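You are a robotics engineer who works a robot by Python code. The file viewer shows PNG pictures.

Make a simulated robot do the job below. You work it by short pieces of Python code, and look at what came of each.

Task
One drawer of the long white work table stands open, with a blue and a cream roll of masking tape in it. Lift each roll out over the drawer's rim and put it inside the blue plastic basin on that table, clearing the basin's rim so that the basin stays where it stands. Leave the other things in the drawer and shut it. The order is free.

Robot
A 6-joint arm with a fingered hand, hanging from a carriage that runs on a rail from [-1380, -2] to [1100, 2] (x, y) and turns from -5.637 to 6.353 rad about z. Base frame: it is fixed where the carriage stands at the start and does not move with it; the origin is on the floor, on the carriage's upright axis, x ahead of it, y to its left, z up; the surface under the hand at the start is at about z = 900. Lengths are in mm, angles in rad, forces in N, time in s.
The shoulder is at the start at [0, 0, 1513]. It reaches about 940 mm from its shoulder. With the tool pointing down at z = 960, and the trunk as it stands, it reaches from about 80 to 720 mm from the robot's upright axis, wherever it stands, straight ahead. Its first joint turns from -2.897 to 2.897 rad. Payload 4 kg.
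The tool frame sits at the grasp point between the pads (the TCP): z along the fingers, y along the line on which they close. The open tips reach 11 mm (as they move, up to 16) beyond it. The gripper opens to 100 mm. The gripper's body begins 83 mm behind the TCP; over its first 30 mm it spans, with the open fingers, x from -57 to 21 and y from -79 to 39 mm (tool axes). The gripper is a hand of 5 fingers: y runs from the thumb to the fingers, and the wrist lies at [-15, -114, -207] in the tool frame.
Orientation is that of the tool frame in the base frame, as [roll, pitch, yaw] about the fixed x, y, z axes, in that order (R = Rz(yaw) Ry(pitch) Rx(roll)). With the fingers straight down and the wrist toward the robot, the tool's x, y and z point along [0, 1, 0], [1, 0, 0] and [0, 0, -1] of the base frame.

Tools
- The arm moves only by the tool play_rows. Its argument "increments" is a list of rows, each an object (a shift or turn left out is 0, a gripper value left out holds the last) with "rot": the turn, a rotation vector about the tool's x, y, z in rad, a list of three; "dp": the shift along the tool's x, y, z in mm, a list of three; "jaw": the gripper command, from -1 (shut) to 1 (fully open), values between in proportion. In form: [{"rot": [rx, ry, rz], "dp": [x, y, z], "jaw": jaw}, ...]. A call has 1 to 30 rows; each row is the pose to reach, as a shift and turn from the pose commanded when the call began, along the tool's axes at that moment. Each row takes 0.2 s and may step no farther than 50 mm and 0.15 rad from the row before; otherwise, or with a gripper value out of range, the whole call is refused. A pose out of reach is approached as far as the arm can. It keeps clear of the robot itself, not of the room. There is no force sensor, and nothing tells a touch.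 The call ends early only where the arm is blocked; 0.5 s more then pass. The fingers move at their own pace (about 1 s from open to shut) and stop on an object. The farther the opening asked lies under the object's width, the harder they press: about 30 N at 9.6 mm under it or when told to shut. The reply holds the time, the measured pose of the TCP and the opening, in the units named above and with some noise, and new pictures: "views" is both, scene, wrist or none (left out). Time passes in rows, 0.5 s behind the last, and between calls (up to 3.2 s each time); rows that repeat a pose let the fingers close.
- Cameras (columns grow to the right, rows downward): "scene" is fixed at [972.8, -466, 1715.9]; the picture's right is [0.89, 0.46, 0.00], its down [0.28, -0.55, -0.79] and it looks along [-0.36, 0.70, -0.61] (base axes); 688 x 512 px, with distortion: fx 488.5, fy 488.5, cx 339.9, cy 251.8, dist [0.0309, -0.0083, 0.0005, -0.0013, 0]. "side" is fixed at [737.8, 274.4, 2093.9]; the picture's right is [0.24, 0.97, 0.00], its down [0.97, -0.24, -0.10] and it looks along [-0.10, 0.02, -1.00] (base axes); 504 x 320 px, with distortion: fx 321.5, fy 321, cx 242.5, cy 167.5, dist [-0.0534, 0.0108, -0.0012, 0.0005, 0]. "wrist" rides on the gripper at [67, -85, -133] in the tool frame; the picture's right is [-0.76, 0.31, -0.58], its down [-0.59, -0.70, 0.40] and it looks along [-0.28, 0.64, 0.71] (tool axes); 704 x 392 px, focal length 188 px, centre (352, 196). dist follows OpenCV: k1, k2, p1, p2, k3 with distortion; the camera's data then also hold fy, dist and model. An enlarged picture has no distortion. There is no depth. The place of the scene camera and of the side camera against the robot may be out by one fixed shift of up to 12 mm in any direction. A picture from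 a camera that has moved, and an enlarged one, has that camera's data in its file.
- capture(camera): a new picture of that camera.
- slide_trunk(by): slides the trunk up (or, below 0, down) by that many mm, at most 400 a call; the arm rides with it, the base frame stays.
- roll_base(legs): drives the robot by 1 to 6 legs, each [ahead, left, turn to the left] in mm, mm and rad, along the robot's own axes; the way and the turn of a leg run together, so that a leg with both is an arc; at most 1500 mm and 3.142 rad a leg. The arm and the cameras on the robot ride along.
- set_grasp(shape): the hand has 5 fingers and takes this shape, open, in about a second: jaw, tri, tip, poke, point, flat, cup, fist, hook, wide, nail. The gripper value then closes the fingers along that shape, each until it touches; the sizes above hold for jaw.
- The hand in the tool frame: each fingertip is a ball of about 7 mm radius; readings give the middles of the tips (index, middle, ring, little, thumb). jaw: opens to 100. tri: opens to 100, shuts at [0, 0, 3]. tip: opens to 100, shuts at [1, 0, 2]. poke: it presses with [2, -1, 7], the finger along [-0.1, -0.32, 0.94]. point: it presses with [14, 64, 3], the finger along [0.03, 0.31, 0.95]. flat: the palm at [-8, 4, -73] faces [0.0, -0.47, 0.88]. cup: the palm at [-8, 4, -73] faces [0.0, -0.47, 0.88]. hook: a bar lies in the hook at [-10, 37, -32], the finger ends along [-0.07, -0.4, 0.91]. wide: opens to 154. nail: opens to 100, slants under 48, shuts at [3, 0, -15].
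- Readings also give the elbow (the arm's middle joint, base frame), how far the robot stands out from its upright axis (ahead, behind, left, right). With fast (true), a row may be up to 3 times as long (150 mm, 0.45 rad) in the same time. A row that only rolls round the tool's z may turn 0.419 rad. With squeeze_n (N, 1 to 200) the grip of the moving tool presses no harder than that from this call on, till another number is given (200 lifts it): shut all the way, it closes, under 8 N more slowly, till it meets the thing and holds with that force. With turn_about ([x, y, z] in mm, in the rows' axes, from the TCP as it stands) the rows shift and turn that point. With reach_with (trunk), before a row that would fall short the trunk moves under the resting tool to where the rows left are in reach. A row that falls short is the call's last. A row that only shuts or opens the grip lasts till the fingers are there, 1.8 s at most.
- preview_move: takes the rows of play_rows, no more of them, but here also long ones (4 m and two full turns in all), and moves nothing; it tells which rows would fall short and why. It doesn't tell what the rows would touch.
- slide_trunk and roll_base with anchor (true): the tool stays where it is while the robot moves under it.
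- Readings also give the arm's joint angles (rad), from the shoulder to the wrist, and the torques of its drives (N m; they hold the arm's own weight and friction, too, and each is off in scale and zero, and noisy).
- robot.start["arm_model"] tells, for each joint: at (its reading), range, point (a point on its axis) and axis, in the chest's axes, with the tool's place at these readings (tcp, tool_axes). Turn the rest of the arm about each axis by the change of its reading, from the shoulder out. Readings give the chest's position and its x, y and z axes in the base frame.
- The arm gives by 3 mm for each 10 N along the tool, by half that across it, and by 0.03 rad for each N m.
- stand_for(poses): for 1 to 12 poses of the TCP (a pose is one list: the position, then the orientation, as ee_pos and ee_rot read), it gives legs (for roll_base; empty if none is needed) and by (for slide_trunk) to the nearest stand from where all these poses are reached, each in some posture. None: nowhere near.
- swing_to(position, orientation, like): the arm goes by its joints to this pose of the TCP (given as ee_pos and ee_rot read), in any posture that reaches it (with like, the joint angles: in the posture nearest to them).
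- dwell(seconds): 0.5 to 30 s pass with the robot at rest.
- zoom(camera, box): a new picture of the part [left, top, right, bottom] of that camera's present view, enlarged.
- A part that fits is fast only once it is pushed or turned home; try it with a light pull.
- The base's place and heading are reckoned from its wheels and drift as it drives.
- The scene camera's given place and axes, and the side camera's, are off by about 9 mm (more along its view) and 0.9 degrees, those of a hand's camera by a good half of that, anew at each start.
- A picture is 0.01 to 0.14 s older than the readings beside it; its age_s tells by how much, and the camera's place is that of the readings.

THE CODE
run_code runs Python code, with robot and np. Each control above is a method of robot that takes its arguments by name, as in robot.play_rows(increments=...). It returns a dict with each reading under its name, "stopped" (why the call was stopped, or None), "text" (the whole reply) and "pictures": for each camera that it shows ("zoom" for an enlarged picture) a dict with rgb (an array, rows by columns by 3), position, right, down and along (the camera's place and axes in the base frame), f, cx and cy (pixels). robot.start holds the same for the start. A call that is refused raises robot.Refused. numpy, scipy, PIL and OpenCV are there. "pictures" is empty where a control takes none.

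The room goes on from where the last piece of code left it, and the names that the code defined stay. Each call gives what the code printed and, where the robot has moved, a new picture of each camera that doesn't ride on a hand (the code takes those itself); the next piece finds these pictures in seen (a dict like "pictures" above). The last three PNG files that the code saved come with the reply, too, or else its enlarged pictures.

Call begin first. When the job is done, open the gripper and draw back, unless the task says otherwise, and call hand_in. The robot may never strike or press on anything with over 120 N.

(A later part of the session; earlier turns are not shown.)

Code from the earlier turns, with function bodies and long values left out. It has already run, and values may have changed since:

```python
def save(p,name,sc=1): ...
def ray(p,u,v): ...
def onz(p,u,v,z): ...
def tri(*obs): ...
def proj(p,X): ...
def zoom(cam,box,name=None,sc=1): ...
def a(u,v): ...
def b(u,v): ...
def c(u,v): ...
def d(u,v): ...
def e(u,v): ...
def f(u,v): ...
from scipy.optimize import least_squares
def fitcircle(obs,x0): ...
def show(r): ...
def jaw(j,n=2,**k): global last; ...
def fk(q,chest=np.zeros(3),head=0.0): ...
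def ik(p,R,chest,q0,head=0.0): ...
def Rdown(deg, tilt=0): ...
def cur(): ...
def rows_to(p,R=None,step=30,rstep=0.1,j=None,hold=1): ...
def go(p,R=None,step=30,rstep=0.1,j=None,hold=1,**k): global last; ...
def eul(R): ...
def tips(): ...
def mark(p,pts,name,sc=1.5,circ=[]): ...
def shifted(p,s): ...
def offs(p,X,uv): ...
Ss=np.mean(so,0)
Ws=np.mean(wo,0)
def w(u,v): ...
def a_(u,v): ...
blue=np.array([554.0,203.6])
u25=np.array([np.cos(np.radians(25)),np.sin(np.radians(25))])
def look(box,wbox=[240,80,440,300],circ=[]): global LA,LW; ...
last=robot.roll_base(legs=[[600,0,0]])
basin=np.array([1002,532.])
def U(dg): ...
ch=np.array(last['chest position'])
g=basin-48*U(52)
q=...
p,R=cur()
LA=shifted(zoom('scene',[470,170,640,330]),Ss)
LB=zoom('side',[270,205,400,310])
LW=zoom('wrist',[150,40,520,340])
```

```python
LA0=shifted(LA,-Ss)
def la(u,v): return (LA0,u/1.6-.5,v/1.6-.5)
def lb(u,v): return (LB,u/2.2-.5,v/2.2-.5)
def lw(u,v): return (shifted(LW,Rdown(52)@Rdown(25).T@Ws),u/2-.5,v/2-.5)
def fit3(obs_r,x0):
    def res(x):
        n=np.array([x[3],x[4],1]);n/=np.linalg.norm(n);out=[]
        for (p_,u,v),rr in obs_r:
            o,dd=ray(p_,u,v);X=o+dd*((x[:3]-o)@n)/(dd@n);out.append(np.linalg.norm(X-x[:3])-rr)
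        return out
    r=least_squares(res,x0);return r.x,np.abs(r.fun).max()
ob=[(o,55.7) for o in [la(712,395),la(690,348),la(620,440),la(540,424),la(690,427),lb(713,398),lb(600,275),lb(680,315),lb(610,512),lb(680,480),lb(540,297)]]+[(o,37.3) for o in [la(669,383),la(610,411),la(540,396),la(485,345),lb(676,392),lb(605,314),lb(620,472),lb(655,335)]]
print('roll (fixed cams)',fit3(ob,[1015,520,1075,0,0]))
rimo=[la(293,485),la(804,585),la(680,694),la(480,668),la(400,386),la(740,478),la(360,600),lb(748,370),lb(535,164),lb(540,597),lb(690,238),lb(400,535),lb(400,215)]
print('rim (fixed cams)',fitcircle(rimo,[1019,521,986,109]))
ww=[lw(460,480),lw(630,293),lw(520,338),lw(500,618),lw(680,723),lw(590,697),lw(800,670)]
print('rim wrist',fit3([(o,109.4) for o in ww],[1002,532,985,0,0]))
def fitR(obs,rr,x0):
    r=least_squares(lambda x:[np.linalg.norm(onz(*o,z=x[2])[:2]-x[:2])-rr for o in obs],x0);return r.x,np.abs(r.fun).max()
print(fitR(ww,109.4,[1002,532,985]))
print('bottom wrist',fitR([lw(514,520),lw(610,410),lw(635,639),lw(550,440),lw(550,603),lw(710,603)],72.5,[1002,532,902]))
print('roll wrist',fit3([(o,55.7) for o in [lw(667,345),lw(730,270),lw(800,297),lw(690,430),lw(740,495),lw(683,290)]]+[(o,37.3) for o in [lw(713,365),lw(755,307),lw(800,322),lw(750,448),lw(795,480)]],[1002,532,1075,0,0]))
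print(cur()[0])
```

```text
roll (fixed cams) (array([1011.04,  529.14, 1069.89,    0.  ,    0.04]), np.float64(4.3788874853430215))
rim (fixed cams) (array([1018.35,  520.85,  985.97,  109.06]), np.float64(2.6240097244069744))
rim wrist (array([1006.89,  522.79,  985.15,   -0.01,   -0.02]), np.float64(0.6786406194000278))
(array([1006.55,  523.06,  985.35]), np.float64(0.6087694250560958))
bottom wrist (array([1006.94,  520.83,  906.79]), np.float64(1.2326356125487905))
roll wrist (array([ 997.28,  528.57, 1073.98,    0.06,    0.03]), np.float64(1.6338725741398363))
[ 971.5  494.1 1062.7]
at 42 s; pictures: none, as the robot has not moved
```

```python
basin=np.array([1006.6,522.5]);g=np.array([983.5,491.8])
go((*g,1030),Rdown(52),step=15)
go((*g,938),Rdown(52),step=12,hold=2);print(last['fingertips'])
def lookb():
    global LA,LB,LW
    p,R=cur()
    LA=zoom('scene',[480,205,630,330]);mark(LA,[],'a.png',1.6,[(1018.35,520.85,986,109.1)])
    LB=zoom('side',[280,215,390,305]);mark(LB,[],'b.png',2,[(1018.35,520.85,986,109.1)])
    LW=zoom('wrist',[150,40,520,340]);mark(LW,[],'w.png',2)
lookb()
```

```text
t 42.5 pos [983.9, 489.7, 1028.2] rot [-3.141, -0.001, 2.482] gap 16.7 stopped None
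   q [-0.848, 0.429, 0.0, 1.208, -0.082, -0.991, 0.014] elbow [712.4, 143.3, 1252.2] chest [584.2, 1.4, 1572.5] tau [1.19, 14.86, 0.85, 12.23, -0.23, 1.69, -0.03]
t 44.6 pos [983.9, 493.4, 939.0] rot [3.14, 0.001, 2.476] gap 16.7 stopped None
   q [-0.859, 0.51, 0.0, 0.798, -0.042, -0.66, -0.017] elbow [721.7, 161.7, 1268.4] chest [584.2, 1.5, 1572.5] tau [0.67, 14.67, 0.88, 10.97, -0.1, 1.46, -0.19]
[[10.0, 13.9, 3.5], [-8.5, 13.5, 3.1], [-23.2, -18.8, -55.6], [-32.2, -16.9, -63.2], [1.9, -12.1, 1.0]]
at 45 s; pictures: scene, side, a.png, b.png, w.png
```

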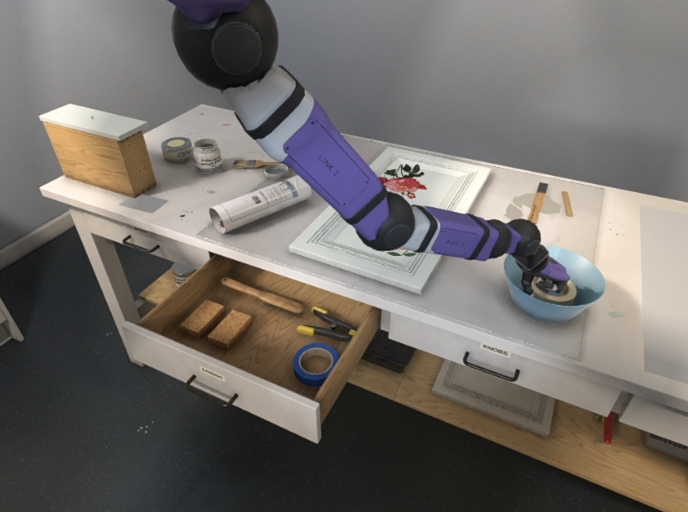

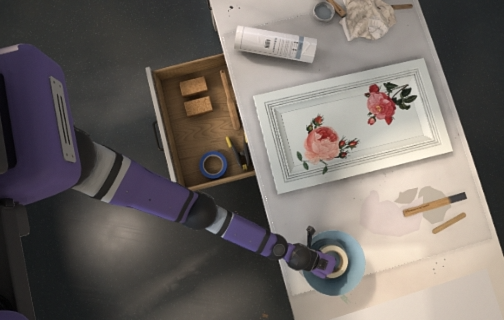

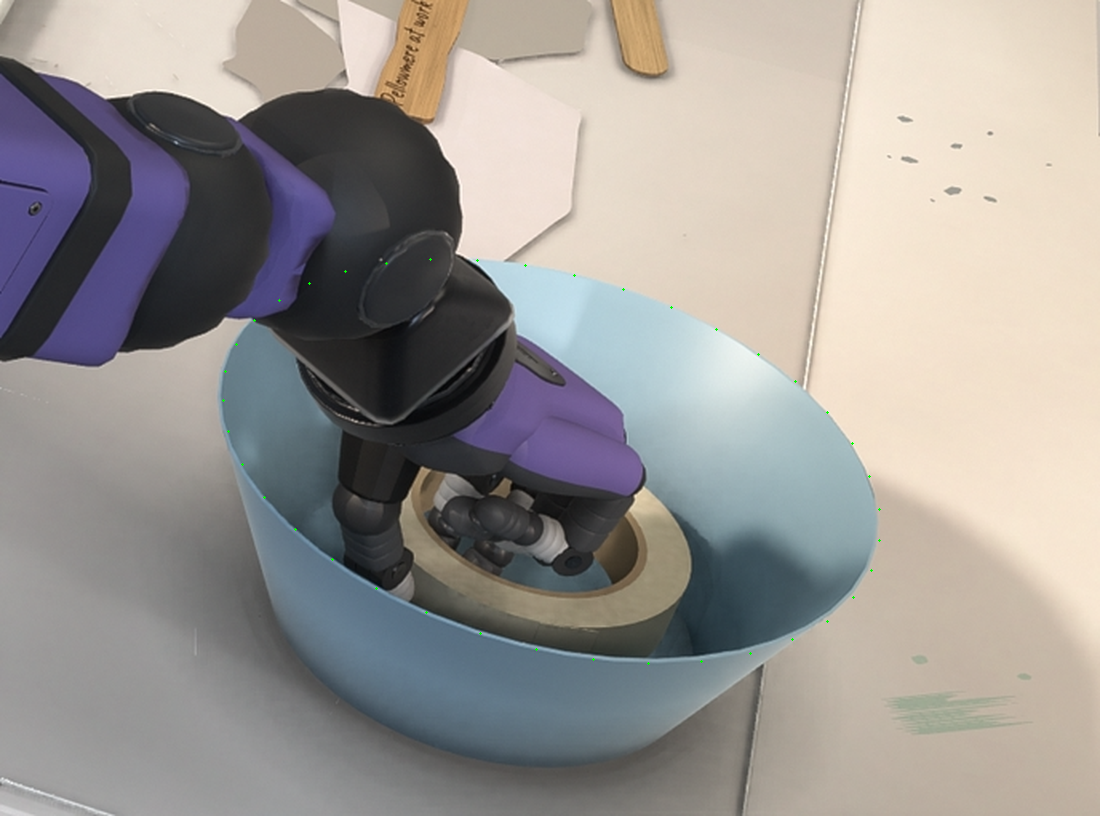

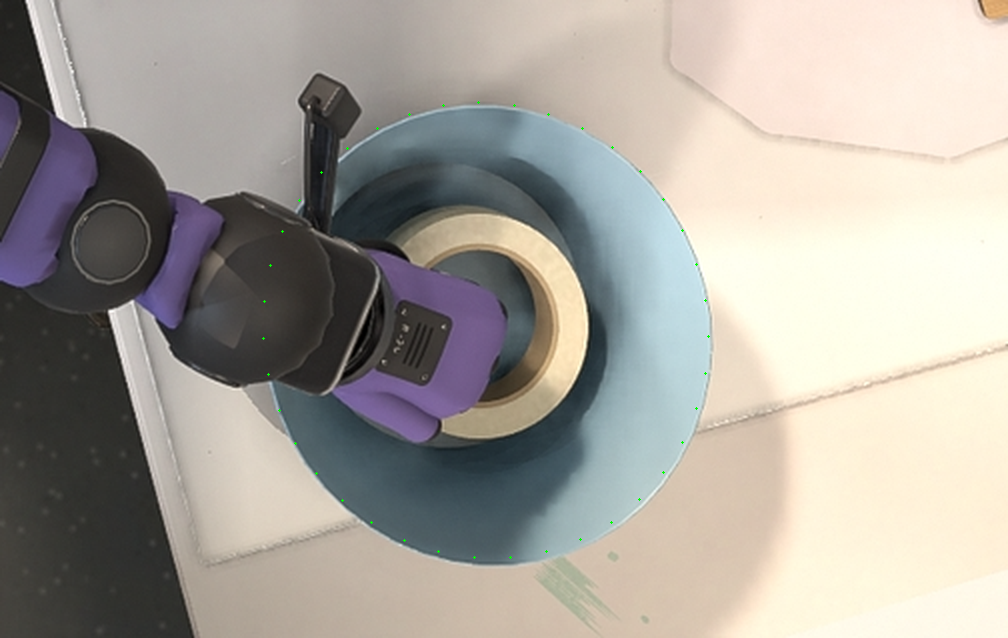

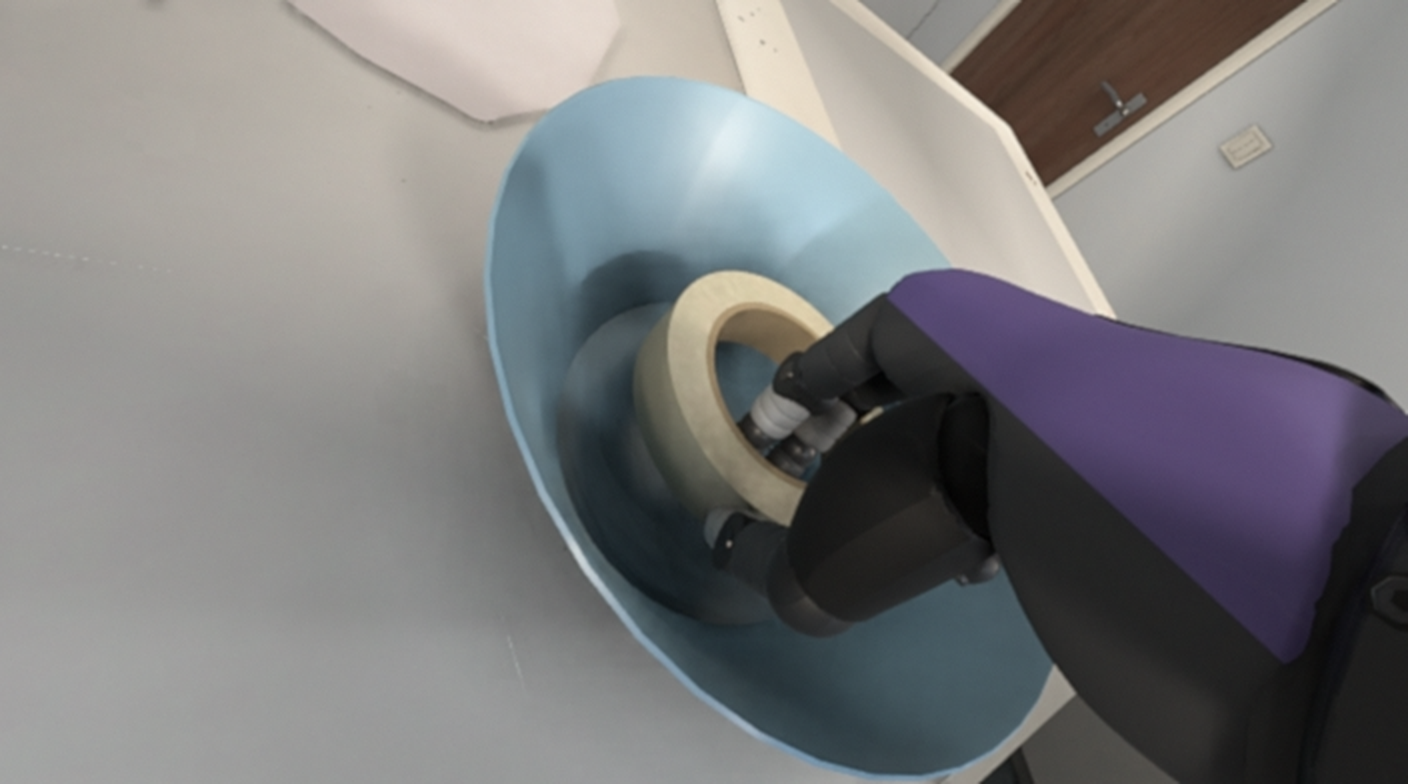

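```python
go((*g,921),Rdown(52),step=4,hold=2);print(last['fingertips'])
lookb()
```

```text
t 46.1 pos [983.8, 492.5, 919.1] rot [3.139, 0.001, 2.476] gap 16.5 stopped None
   q [-0.859, 0.543, 0.0, 0.675, -0.042, -0.569, -0.023] elbow [737.3, 170.9, 1274.6] chest [584.2, 1.5, 1572.5] tau [-0.36, 14.98, 0.43, 9.34, 0.07, 1.4, -0.1]
[[10.0, 13.9, 3.5], [-8.5, 13.5, 3.1], [-23.2, -18.8, -55.6], [-32.2, -16.9, -63.2], [1.9, -12.1, 1.0]]
at 46 s; pictures: scene, side, a.png, b.png, w.png
```

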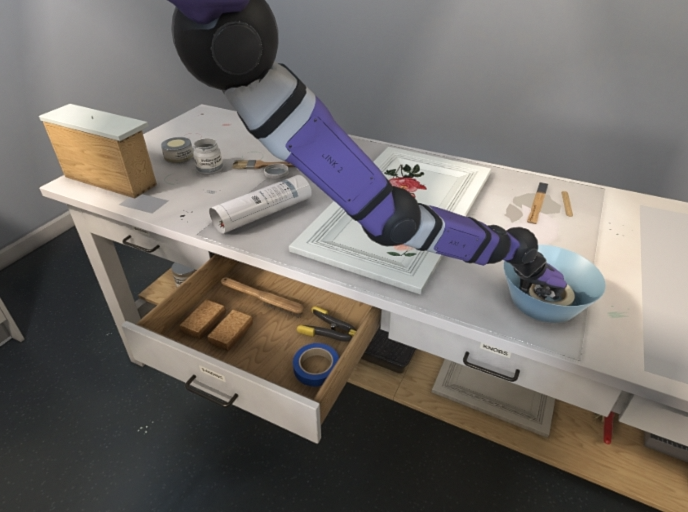

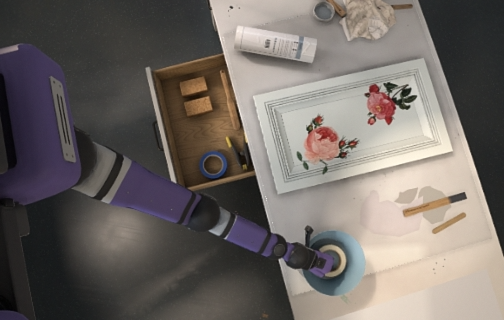

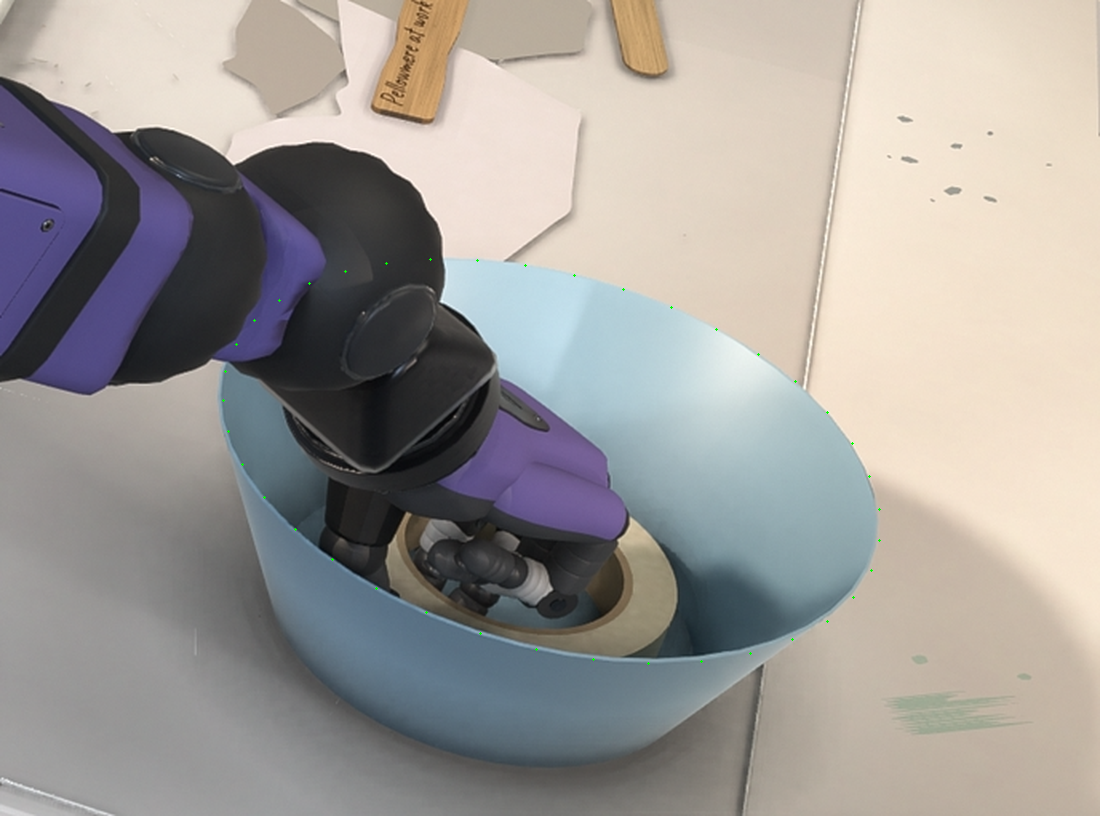

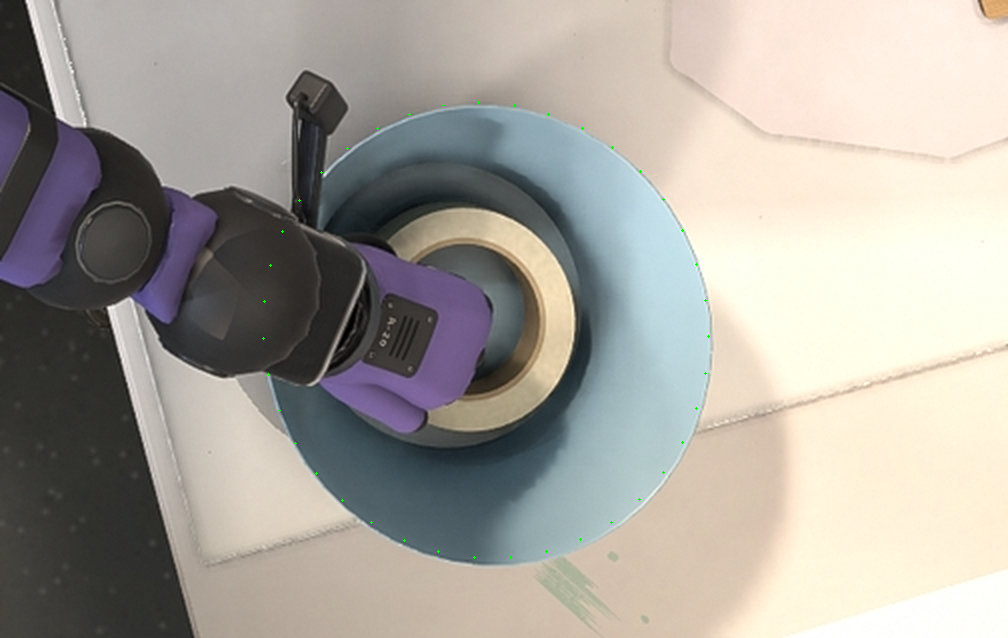

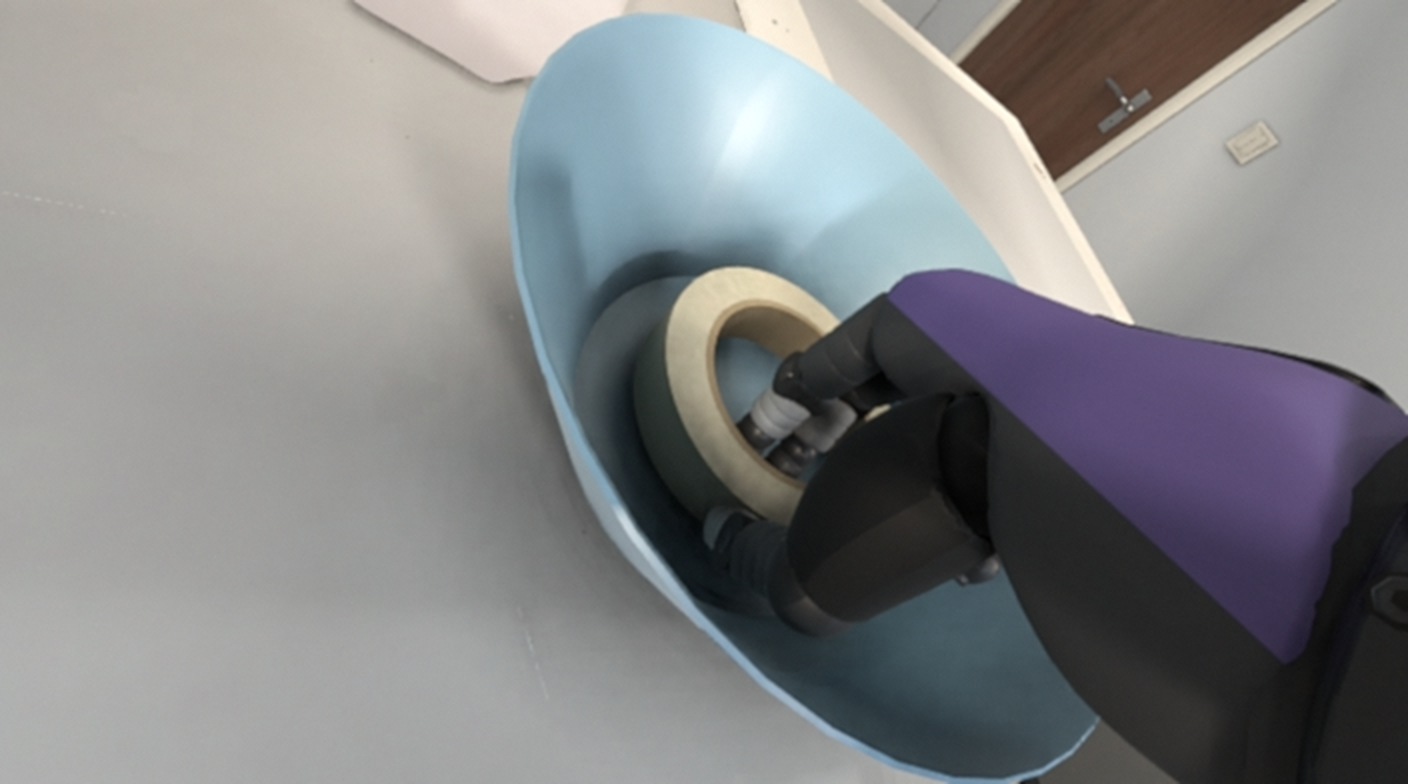

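```python
last=robot.play_rows(increments=[{'jaw':j} for j in (-0.6,-0.45,-0.35,-0.35)]);show(last);print(last['fingertips'])
go((*g,950),Rdown(52),step=8,hold=0)
go((*g,1060),Rdown(52),step=25,hold=1)
lookb()
```

```text
t 48.0 pos [983.7, 492.5, 918.8] rot [3.14, 0.001, 2.476] gap 33.5 stopped None
[[9.0, 22.5, 4.0], [-8.7, 22.9, 4.8], [-23.4, -16.0, -40.7], [-33.3, -14.4, -49.0], [0.0, -23.9, 3.7]]
t 49.2 pos [983.1, 491.5, 949.6] rot [3.139, 0.001, 2.476] gap 33.6 stopped None
   q [-0.857, 0.482, 0.0, 0.883, -0.047, -0.716, -0.016] elbow [719.8, 155.4, 1258.1] chest [584.2, 1.5, 1572.5] tau [0.94, 14.22, -0.19, 10.67, -0.24, 1.36, 0.02]
t 50.8 pos [985.2, 491.2, 1063.3] rot [3.141, -0.002, 2.475] gap 33.6 stopped None
   q [-0.845, 0.438, 0.0, 1.304, -0.098, -1.096, 0.033] elbow [713.7, 140.6, 1252.4] chest [584.2, 1.5, 1572.5] tau [0.23, 14.03, 0.78, 10.8, -0.2, 1.46, 0.13]
at 51 s; pictures: scene, side, a.png, b.png, w.png
```

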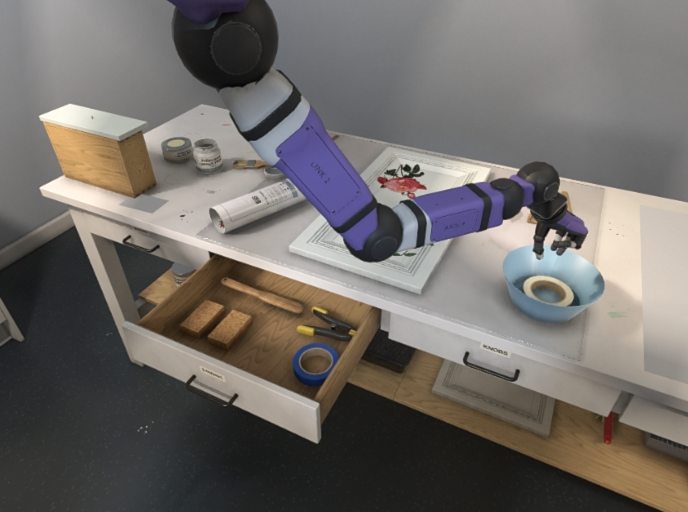

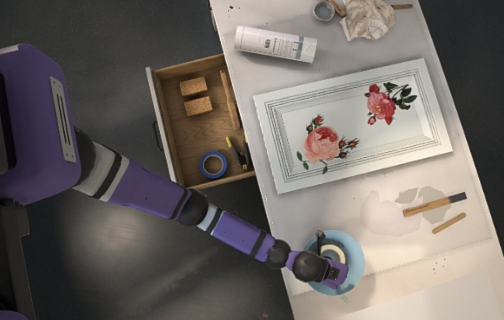

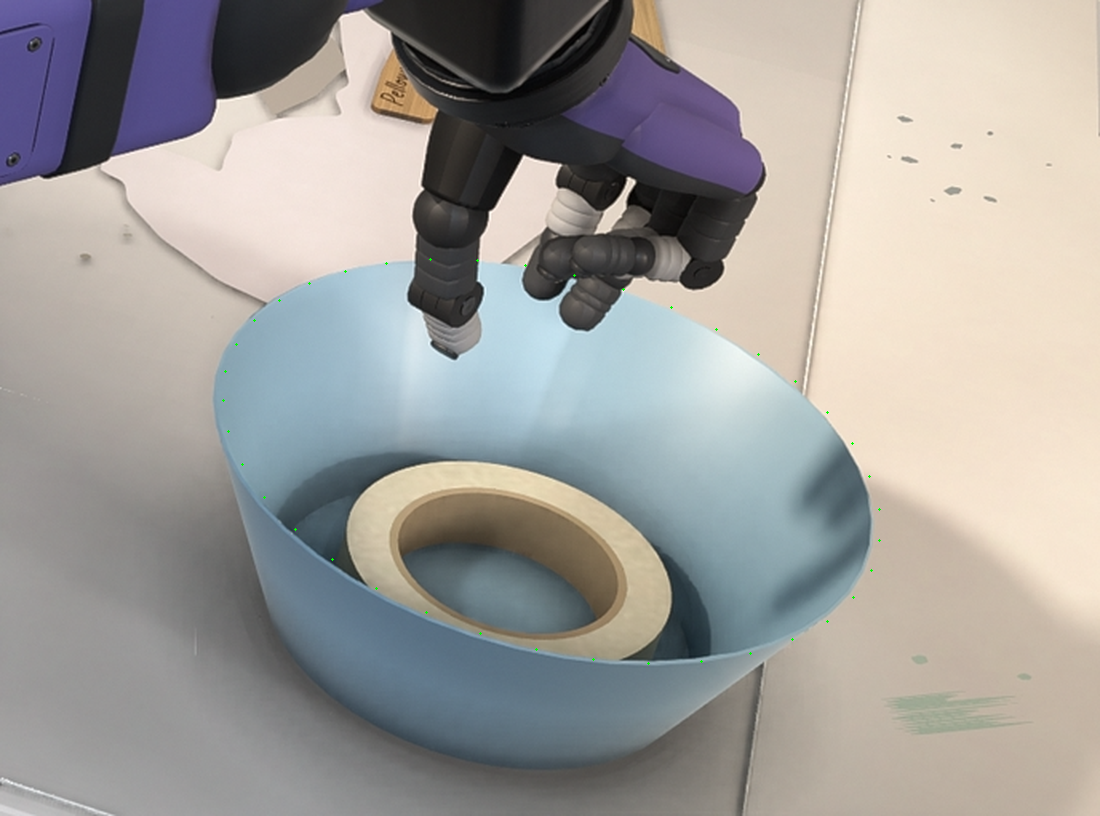

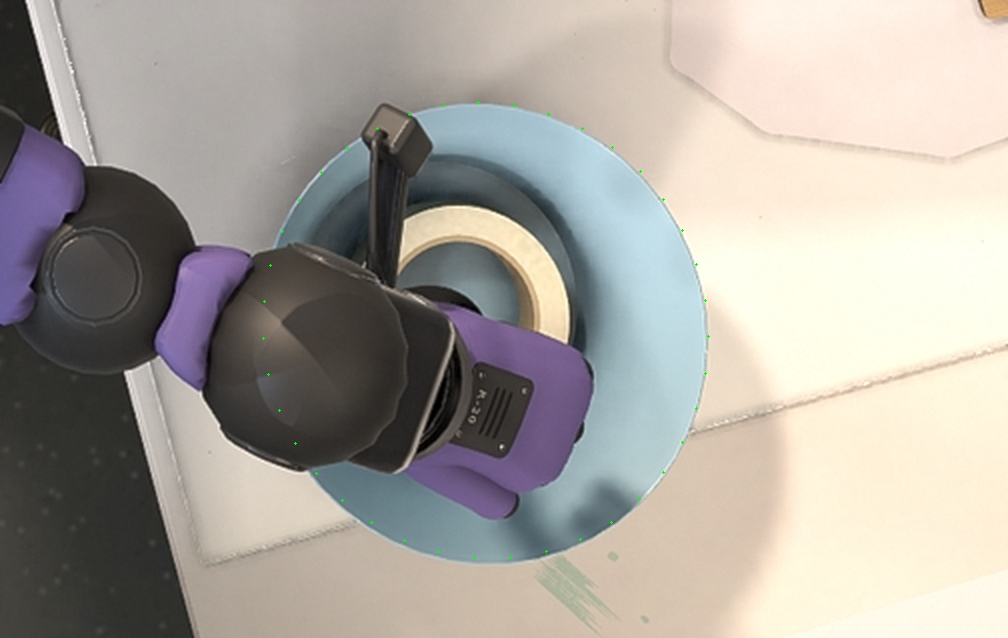

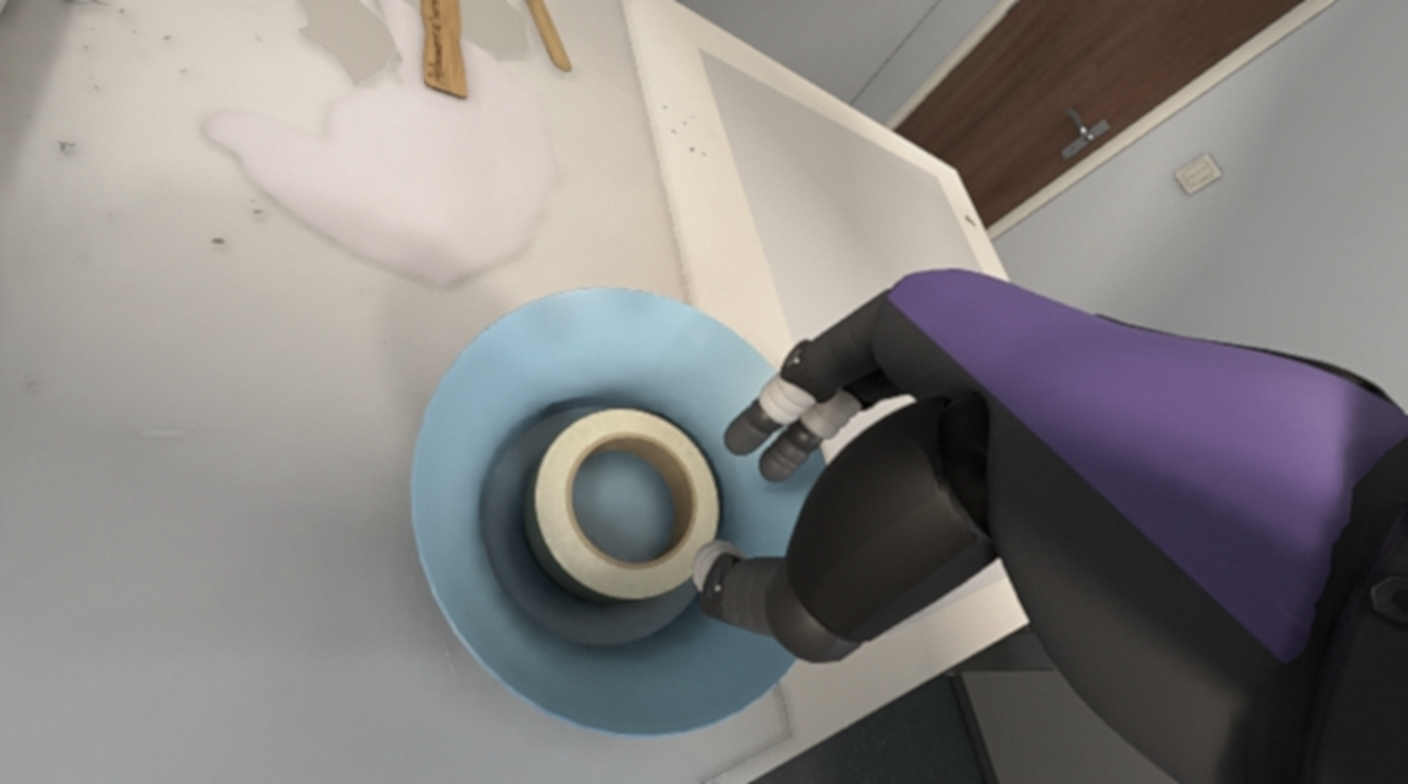

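```python
go((972,182,1060),Rdown(25),step=30,hold=1)
last=robot.roll_base(legs=[[-465,0,0]]);show(last);print(last['robot x, y, heading'],last['chest position'])
g=blue+np.array([1,0])-46.1*u25
go((*g,830),Rdown(25),step=25,hold=2,j=-0.1)
look([255,300,365,395],circ=[(*blue,782,56),(*blue,782,37.5)]);print(tips())
```

```text
t 53.4 pos [972.3, 182.6, 1059.2] rot [-3.139, 0.0, 2.015] gap 33.6 stopped None
   q [-0.349, -0.12, 0.0, 2.009, -0.194, -1.241, 0.101] elbow [578.3, -2.4, 1200.9] chest [584.3, 1.5, 1572.5] tau [-0.63, 5.38, 0.55, 10.08, 0.05, 1.11, -0.11]
t 56.2 pos [519.5, 181.7, 1058.9] rot [-3.139, 0.0, 2.013] gap 33.6 stopped None
[131.4, 1.5, -0.012] [132.2, -0.1, 1572.2]
t 58.7 pos [513.3, 184.9, 831.1] rot [3.136, 0.0, 2.003] gap 44.0 stopped None
   q [-0.415, -0.044, 0.0, 1.211, -0.021, -0.518, -0.012] elbow [149.2, 9.3, 1202.0] chest [131.7, -0.1, 1572.2] tau [-0.23, 5.49, 1.54, 9.96, -0.11, 1.3, 0.09]
[[535.72 205.81 827.76]
 [543.59 188.52 827.76]
 [508.37 156.85 871.71]
 [512.66 148.15 880.21]
 [486.13 172.7  827.43]]
at 59 s; pictures: scene, side, a.png, w.png
```

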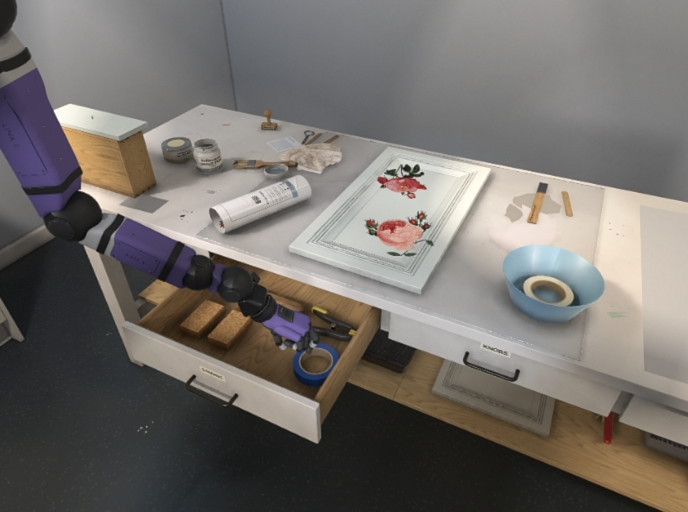

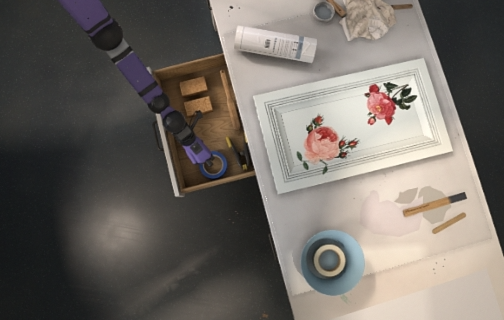

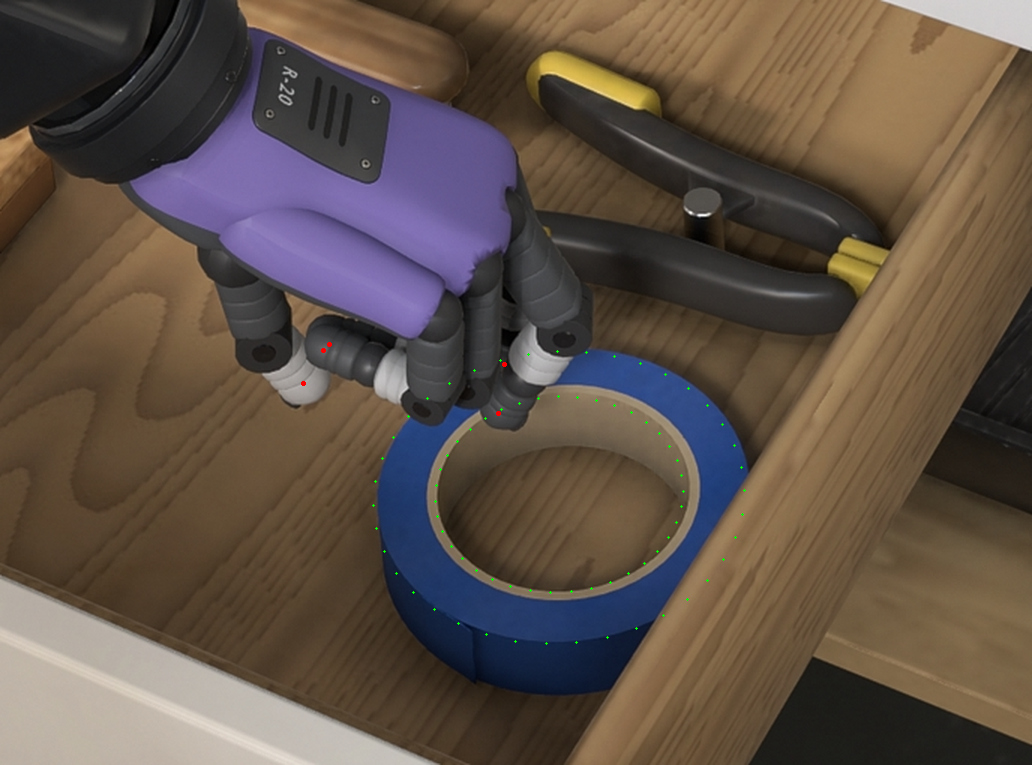

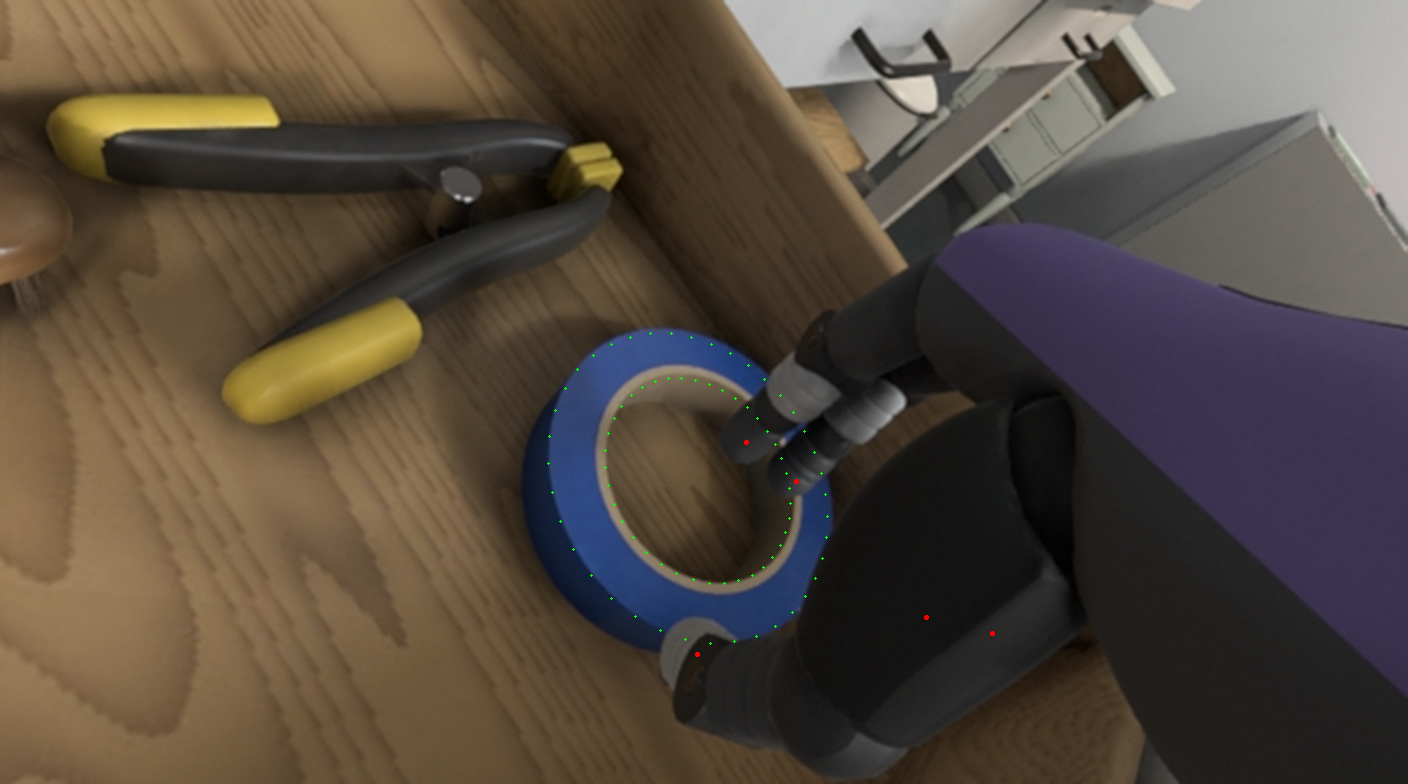

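```python
go((*g,797),Rdown(25),step=12,hold=1)
go((*g,772),Rdown(25),step=7,hold=2)
last=robot.play_rows(increments=[{'jaw':j} for j in (-0.25,-0.4,-0.55,-0.7,-1,-1)],squeeze_n=25);show(last);print(last['fingertips'])
p,_=cur()
go((p[0],p[1],p[2]+28),Rdown(25),step=7,hold=2);print(last['fingertips'])
look([255,300,365,395],circ=[(*blue,810,56),(*blue,810,37.5)])
```

```text
t 59.7 pos [512.1, 183.6, 796.4] rot [-3.14, -0.001, 2.012] gap 44.0 stopped None
   q [-0.405, 0.024, 0.0, 1.011, -0.033, -0.393, -0.026] elbow [175.2, 17.9, 1201.0] chest [131.7, -0.2, 1572.2] tau [-0.56, 6.97, 0.85, 8.77, 0.0, 1.4, 0.04]
t 61.0 pos [514.6, 181.8, 771.5] rot [-3.139, -0.002, 2.005] gap 44.0 stopped None
   q [-0.403, 0.094, 0.0, 0.827, -0.028, -0.279, -0.026] elbow [199.7, 28.0, 1207.3] chest [131.7, -0.2, 1572.2] tau [0.45, 7.69, 0.76, 8.38, 0.05, 1.25, -0.07]
t 63.1 pos [515.1, 181.8, 772.0] rot [-3.141, -0.001, 2.005] gap 18.3 stopped None
[[8.8, 14.3, 2.8], [-8.9, 15.7, 1.7], [-22.8, -19.6, -53.3], [-31.7, -16.7, -61.8], [1.2, -10.9, 1.0]]
t 65.1 pos [514.8, 182.4, 799.6] rot [-3.137, -0.002, 2.005] gap 17.9 stopped None
   q [-0.403, 0.023, 0.0, 1.03, -0.028, -0.412, -0.021] elbow [176.3, 17.5, 1204.1] chest [131.7, -0.2, 1572.2] tau [0.77, 7.0, 0.59, 9.81, -0.14, 1.45, 0.02]
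[[8.9, 16.8, 3.0], [-7.1, 15.7, 2.5], [-22.8, -19.8, -54.6], [-30.7, -16.5, -62.5], [1.3, -11.3, 0.0]]
at 65 s; pictures: scene, side, a.png, w.png
```

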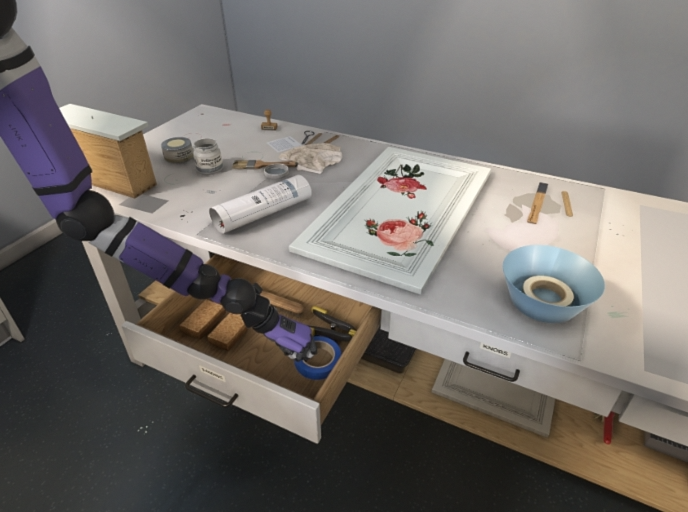

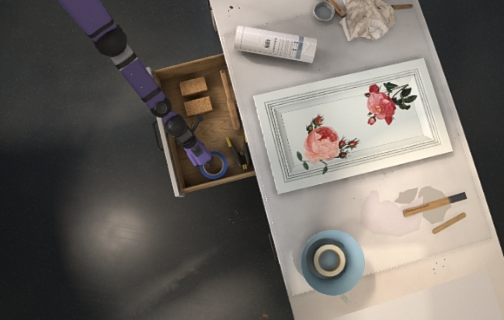

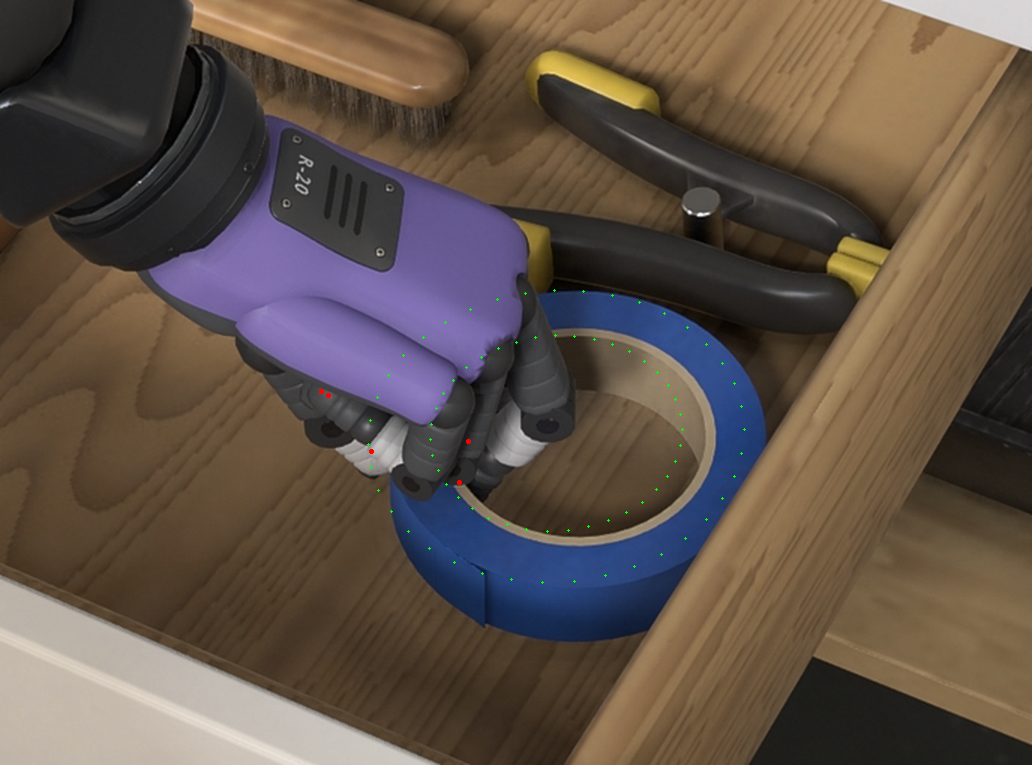

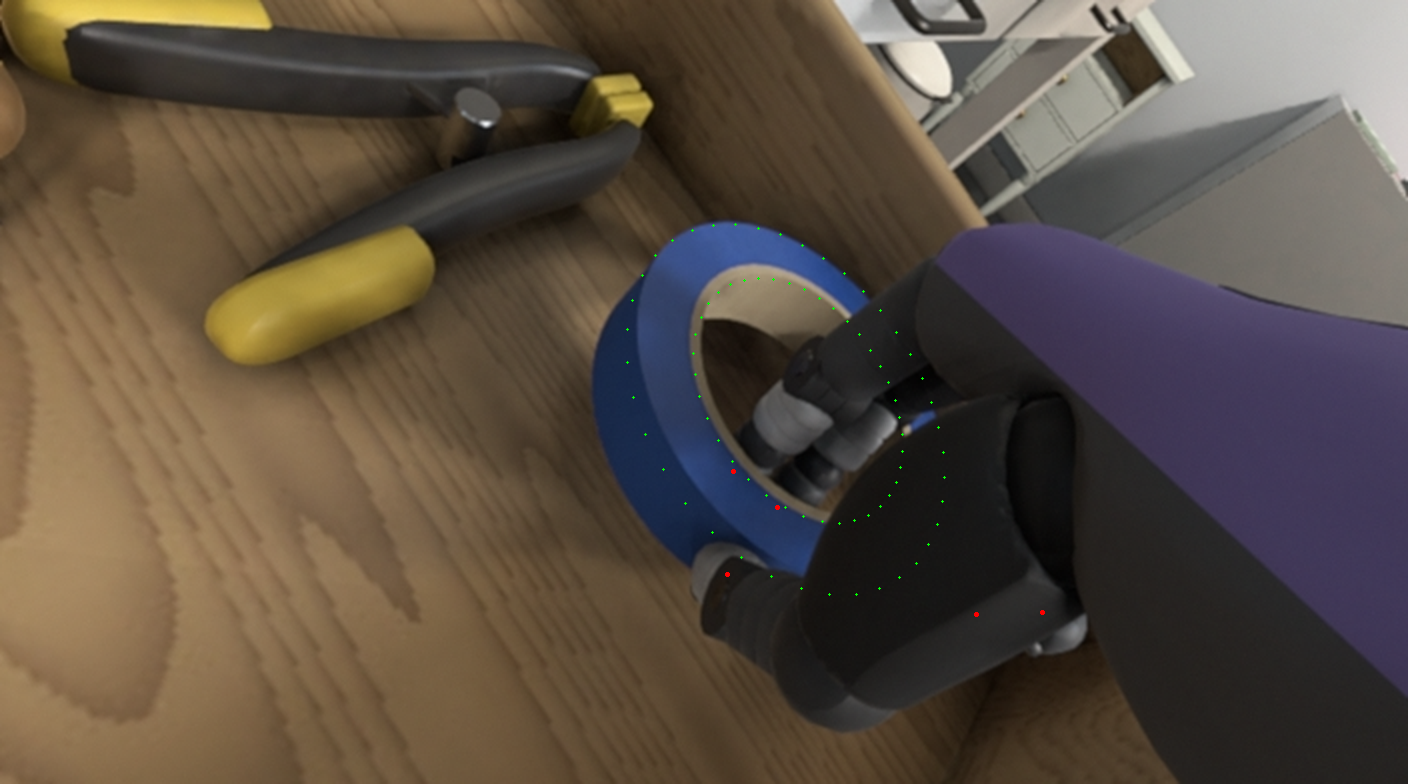

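```python
p,_=cur()
go((p[0]-10,p[1],830),Rdown(25),step=12,hold=0)
go((p[0]-10,p[1],1060),Rdown(25),step=20,hold=1)
assert last['finger_gap']>12
last=robot.roll_base(legs=[[465,0,0]]);show(last);print(last['robot x, y, heading'],last['chest position'])
g=np.array([981.5,490.0])
go((*g,1050),Rdown(52),step=20,hold=2);print(last['fingertips'])
LA=zoom('scene',[470,170,640,330]);mark(LA,[],'a.png',1.6)
LB=zoom('side',[270,205,400,310]);mark(LB,[],'b.png',2.2)
LW=zoom('wrist',[150,40,520,340]);mark(LW,[],'w.png',2)
```

```text
t 66.2 pos [505.7, 184.5, 829.7] rot [3.138, 0.001, 2.012] gap 17.9 stopped None
   q [-0.421, -0.058, 0.0, 1.223, -0.023, -0.518, -0.014] elbow [143.3, 7.8, 1200.2] chest [131.7, -0.2, 1572.2] tau [0.3, 6.4, 1.14, 10.06, -0.29, 1.66, -0.12]
t 69.1 pos [504.8, 183.0, 1058.9] rot [3.138, 0.0, 2.001] gap 17.8 stopped None
   q [-0.407, -0.161, 0.0, 2.044, -0.07, -1.234, 0.037] elbow [110.8, -10.3, 1200.4] chest [131.7, -0.2, 1572.2] tau [1.67, 5.05, 0.26, 11.52, -0.08, 1.58, 0.05]
t 71.9 pos [971.8, 178.8, 1057.6] rot [3.14, 0.0, 1.988] gap 17.5 stopped None
[592.8, -0.4, -0.022] [595.6, 0.4, 1572.0]
t 76.5 pos [977.7, 490.0, 1050.5] rot [-3.14, 0.001, 2.48] gap 17.8 stopped None
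   q [-0.899, 0.396, 0.0, 1.328, -0.042, -1.079, 0.007] elbow [711.3, 137.6, 1245.9] chest [596.1, 0.4, 1572.0] tau [0.74, 14.25, 0.31, 12.16, 0.09, 1.78, 0.0]
[[8.2, 15.2, 3.0], [-9.9, 15.4, 1.7], [-22.7, -20.0, -54.5], [-31.8, -17.1, -63.3], [2.2, -10.9, 0.8]]
at 76 s; pictures: scene, side, a.png, b.png, w.png
```

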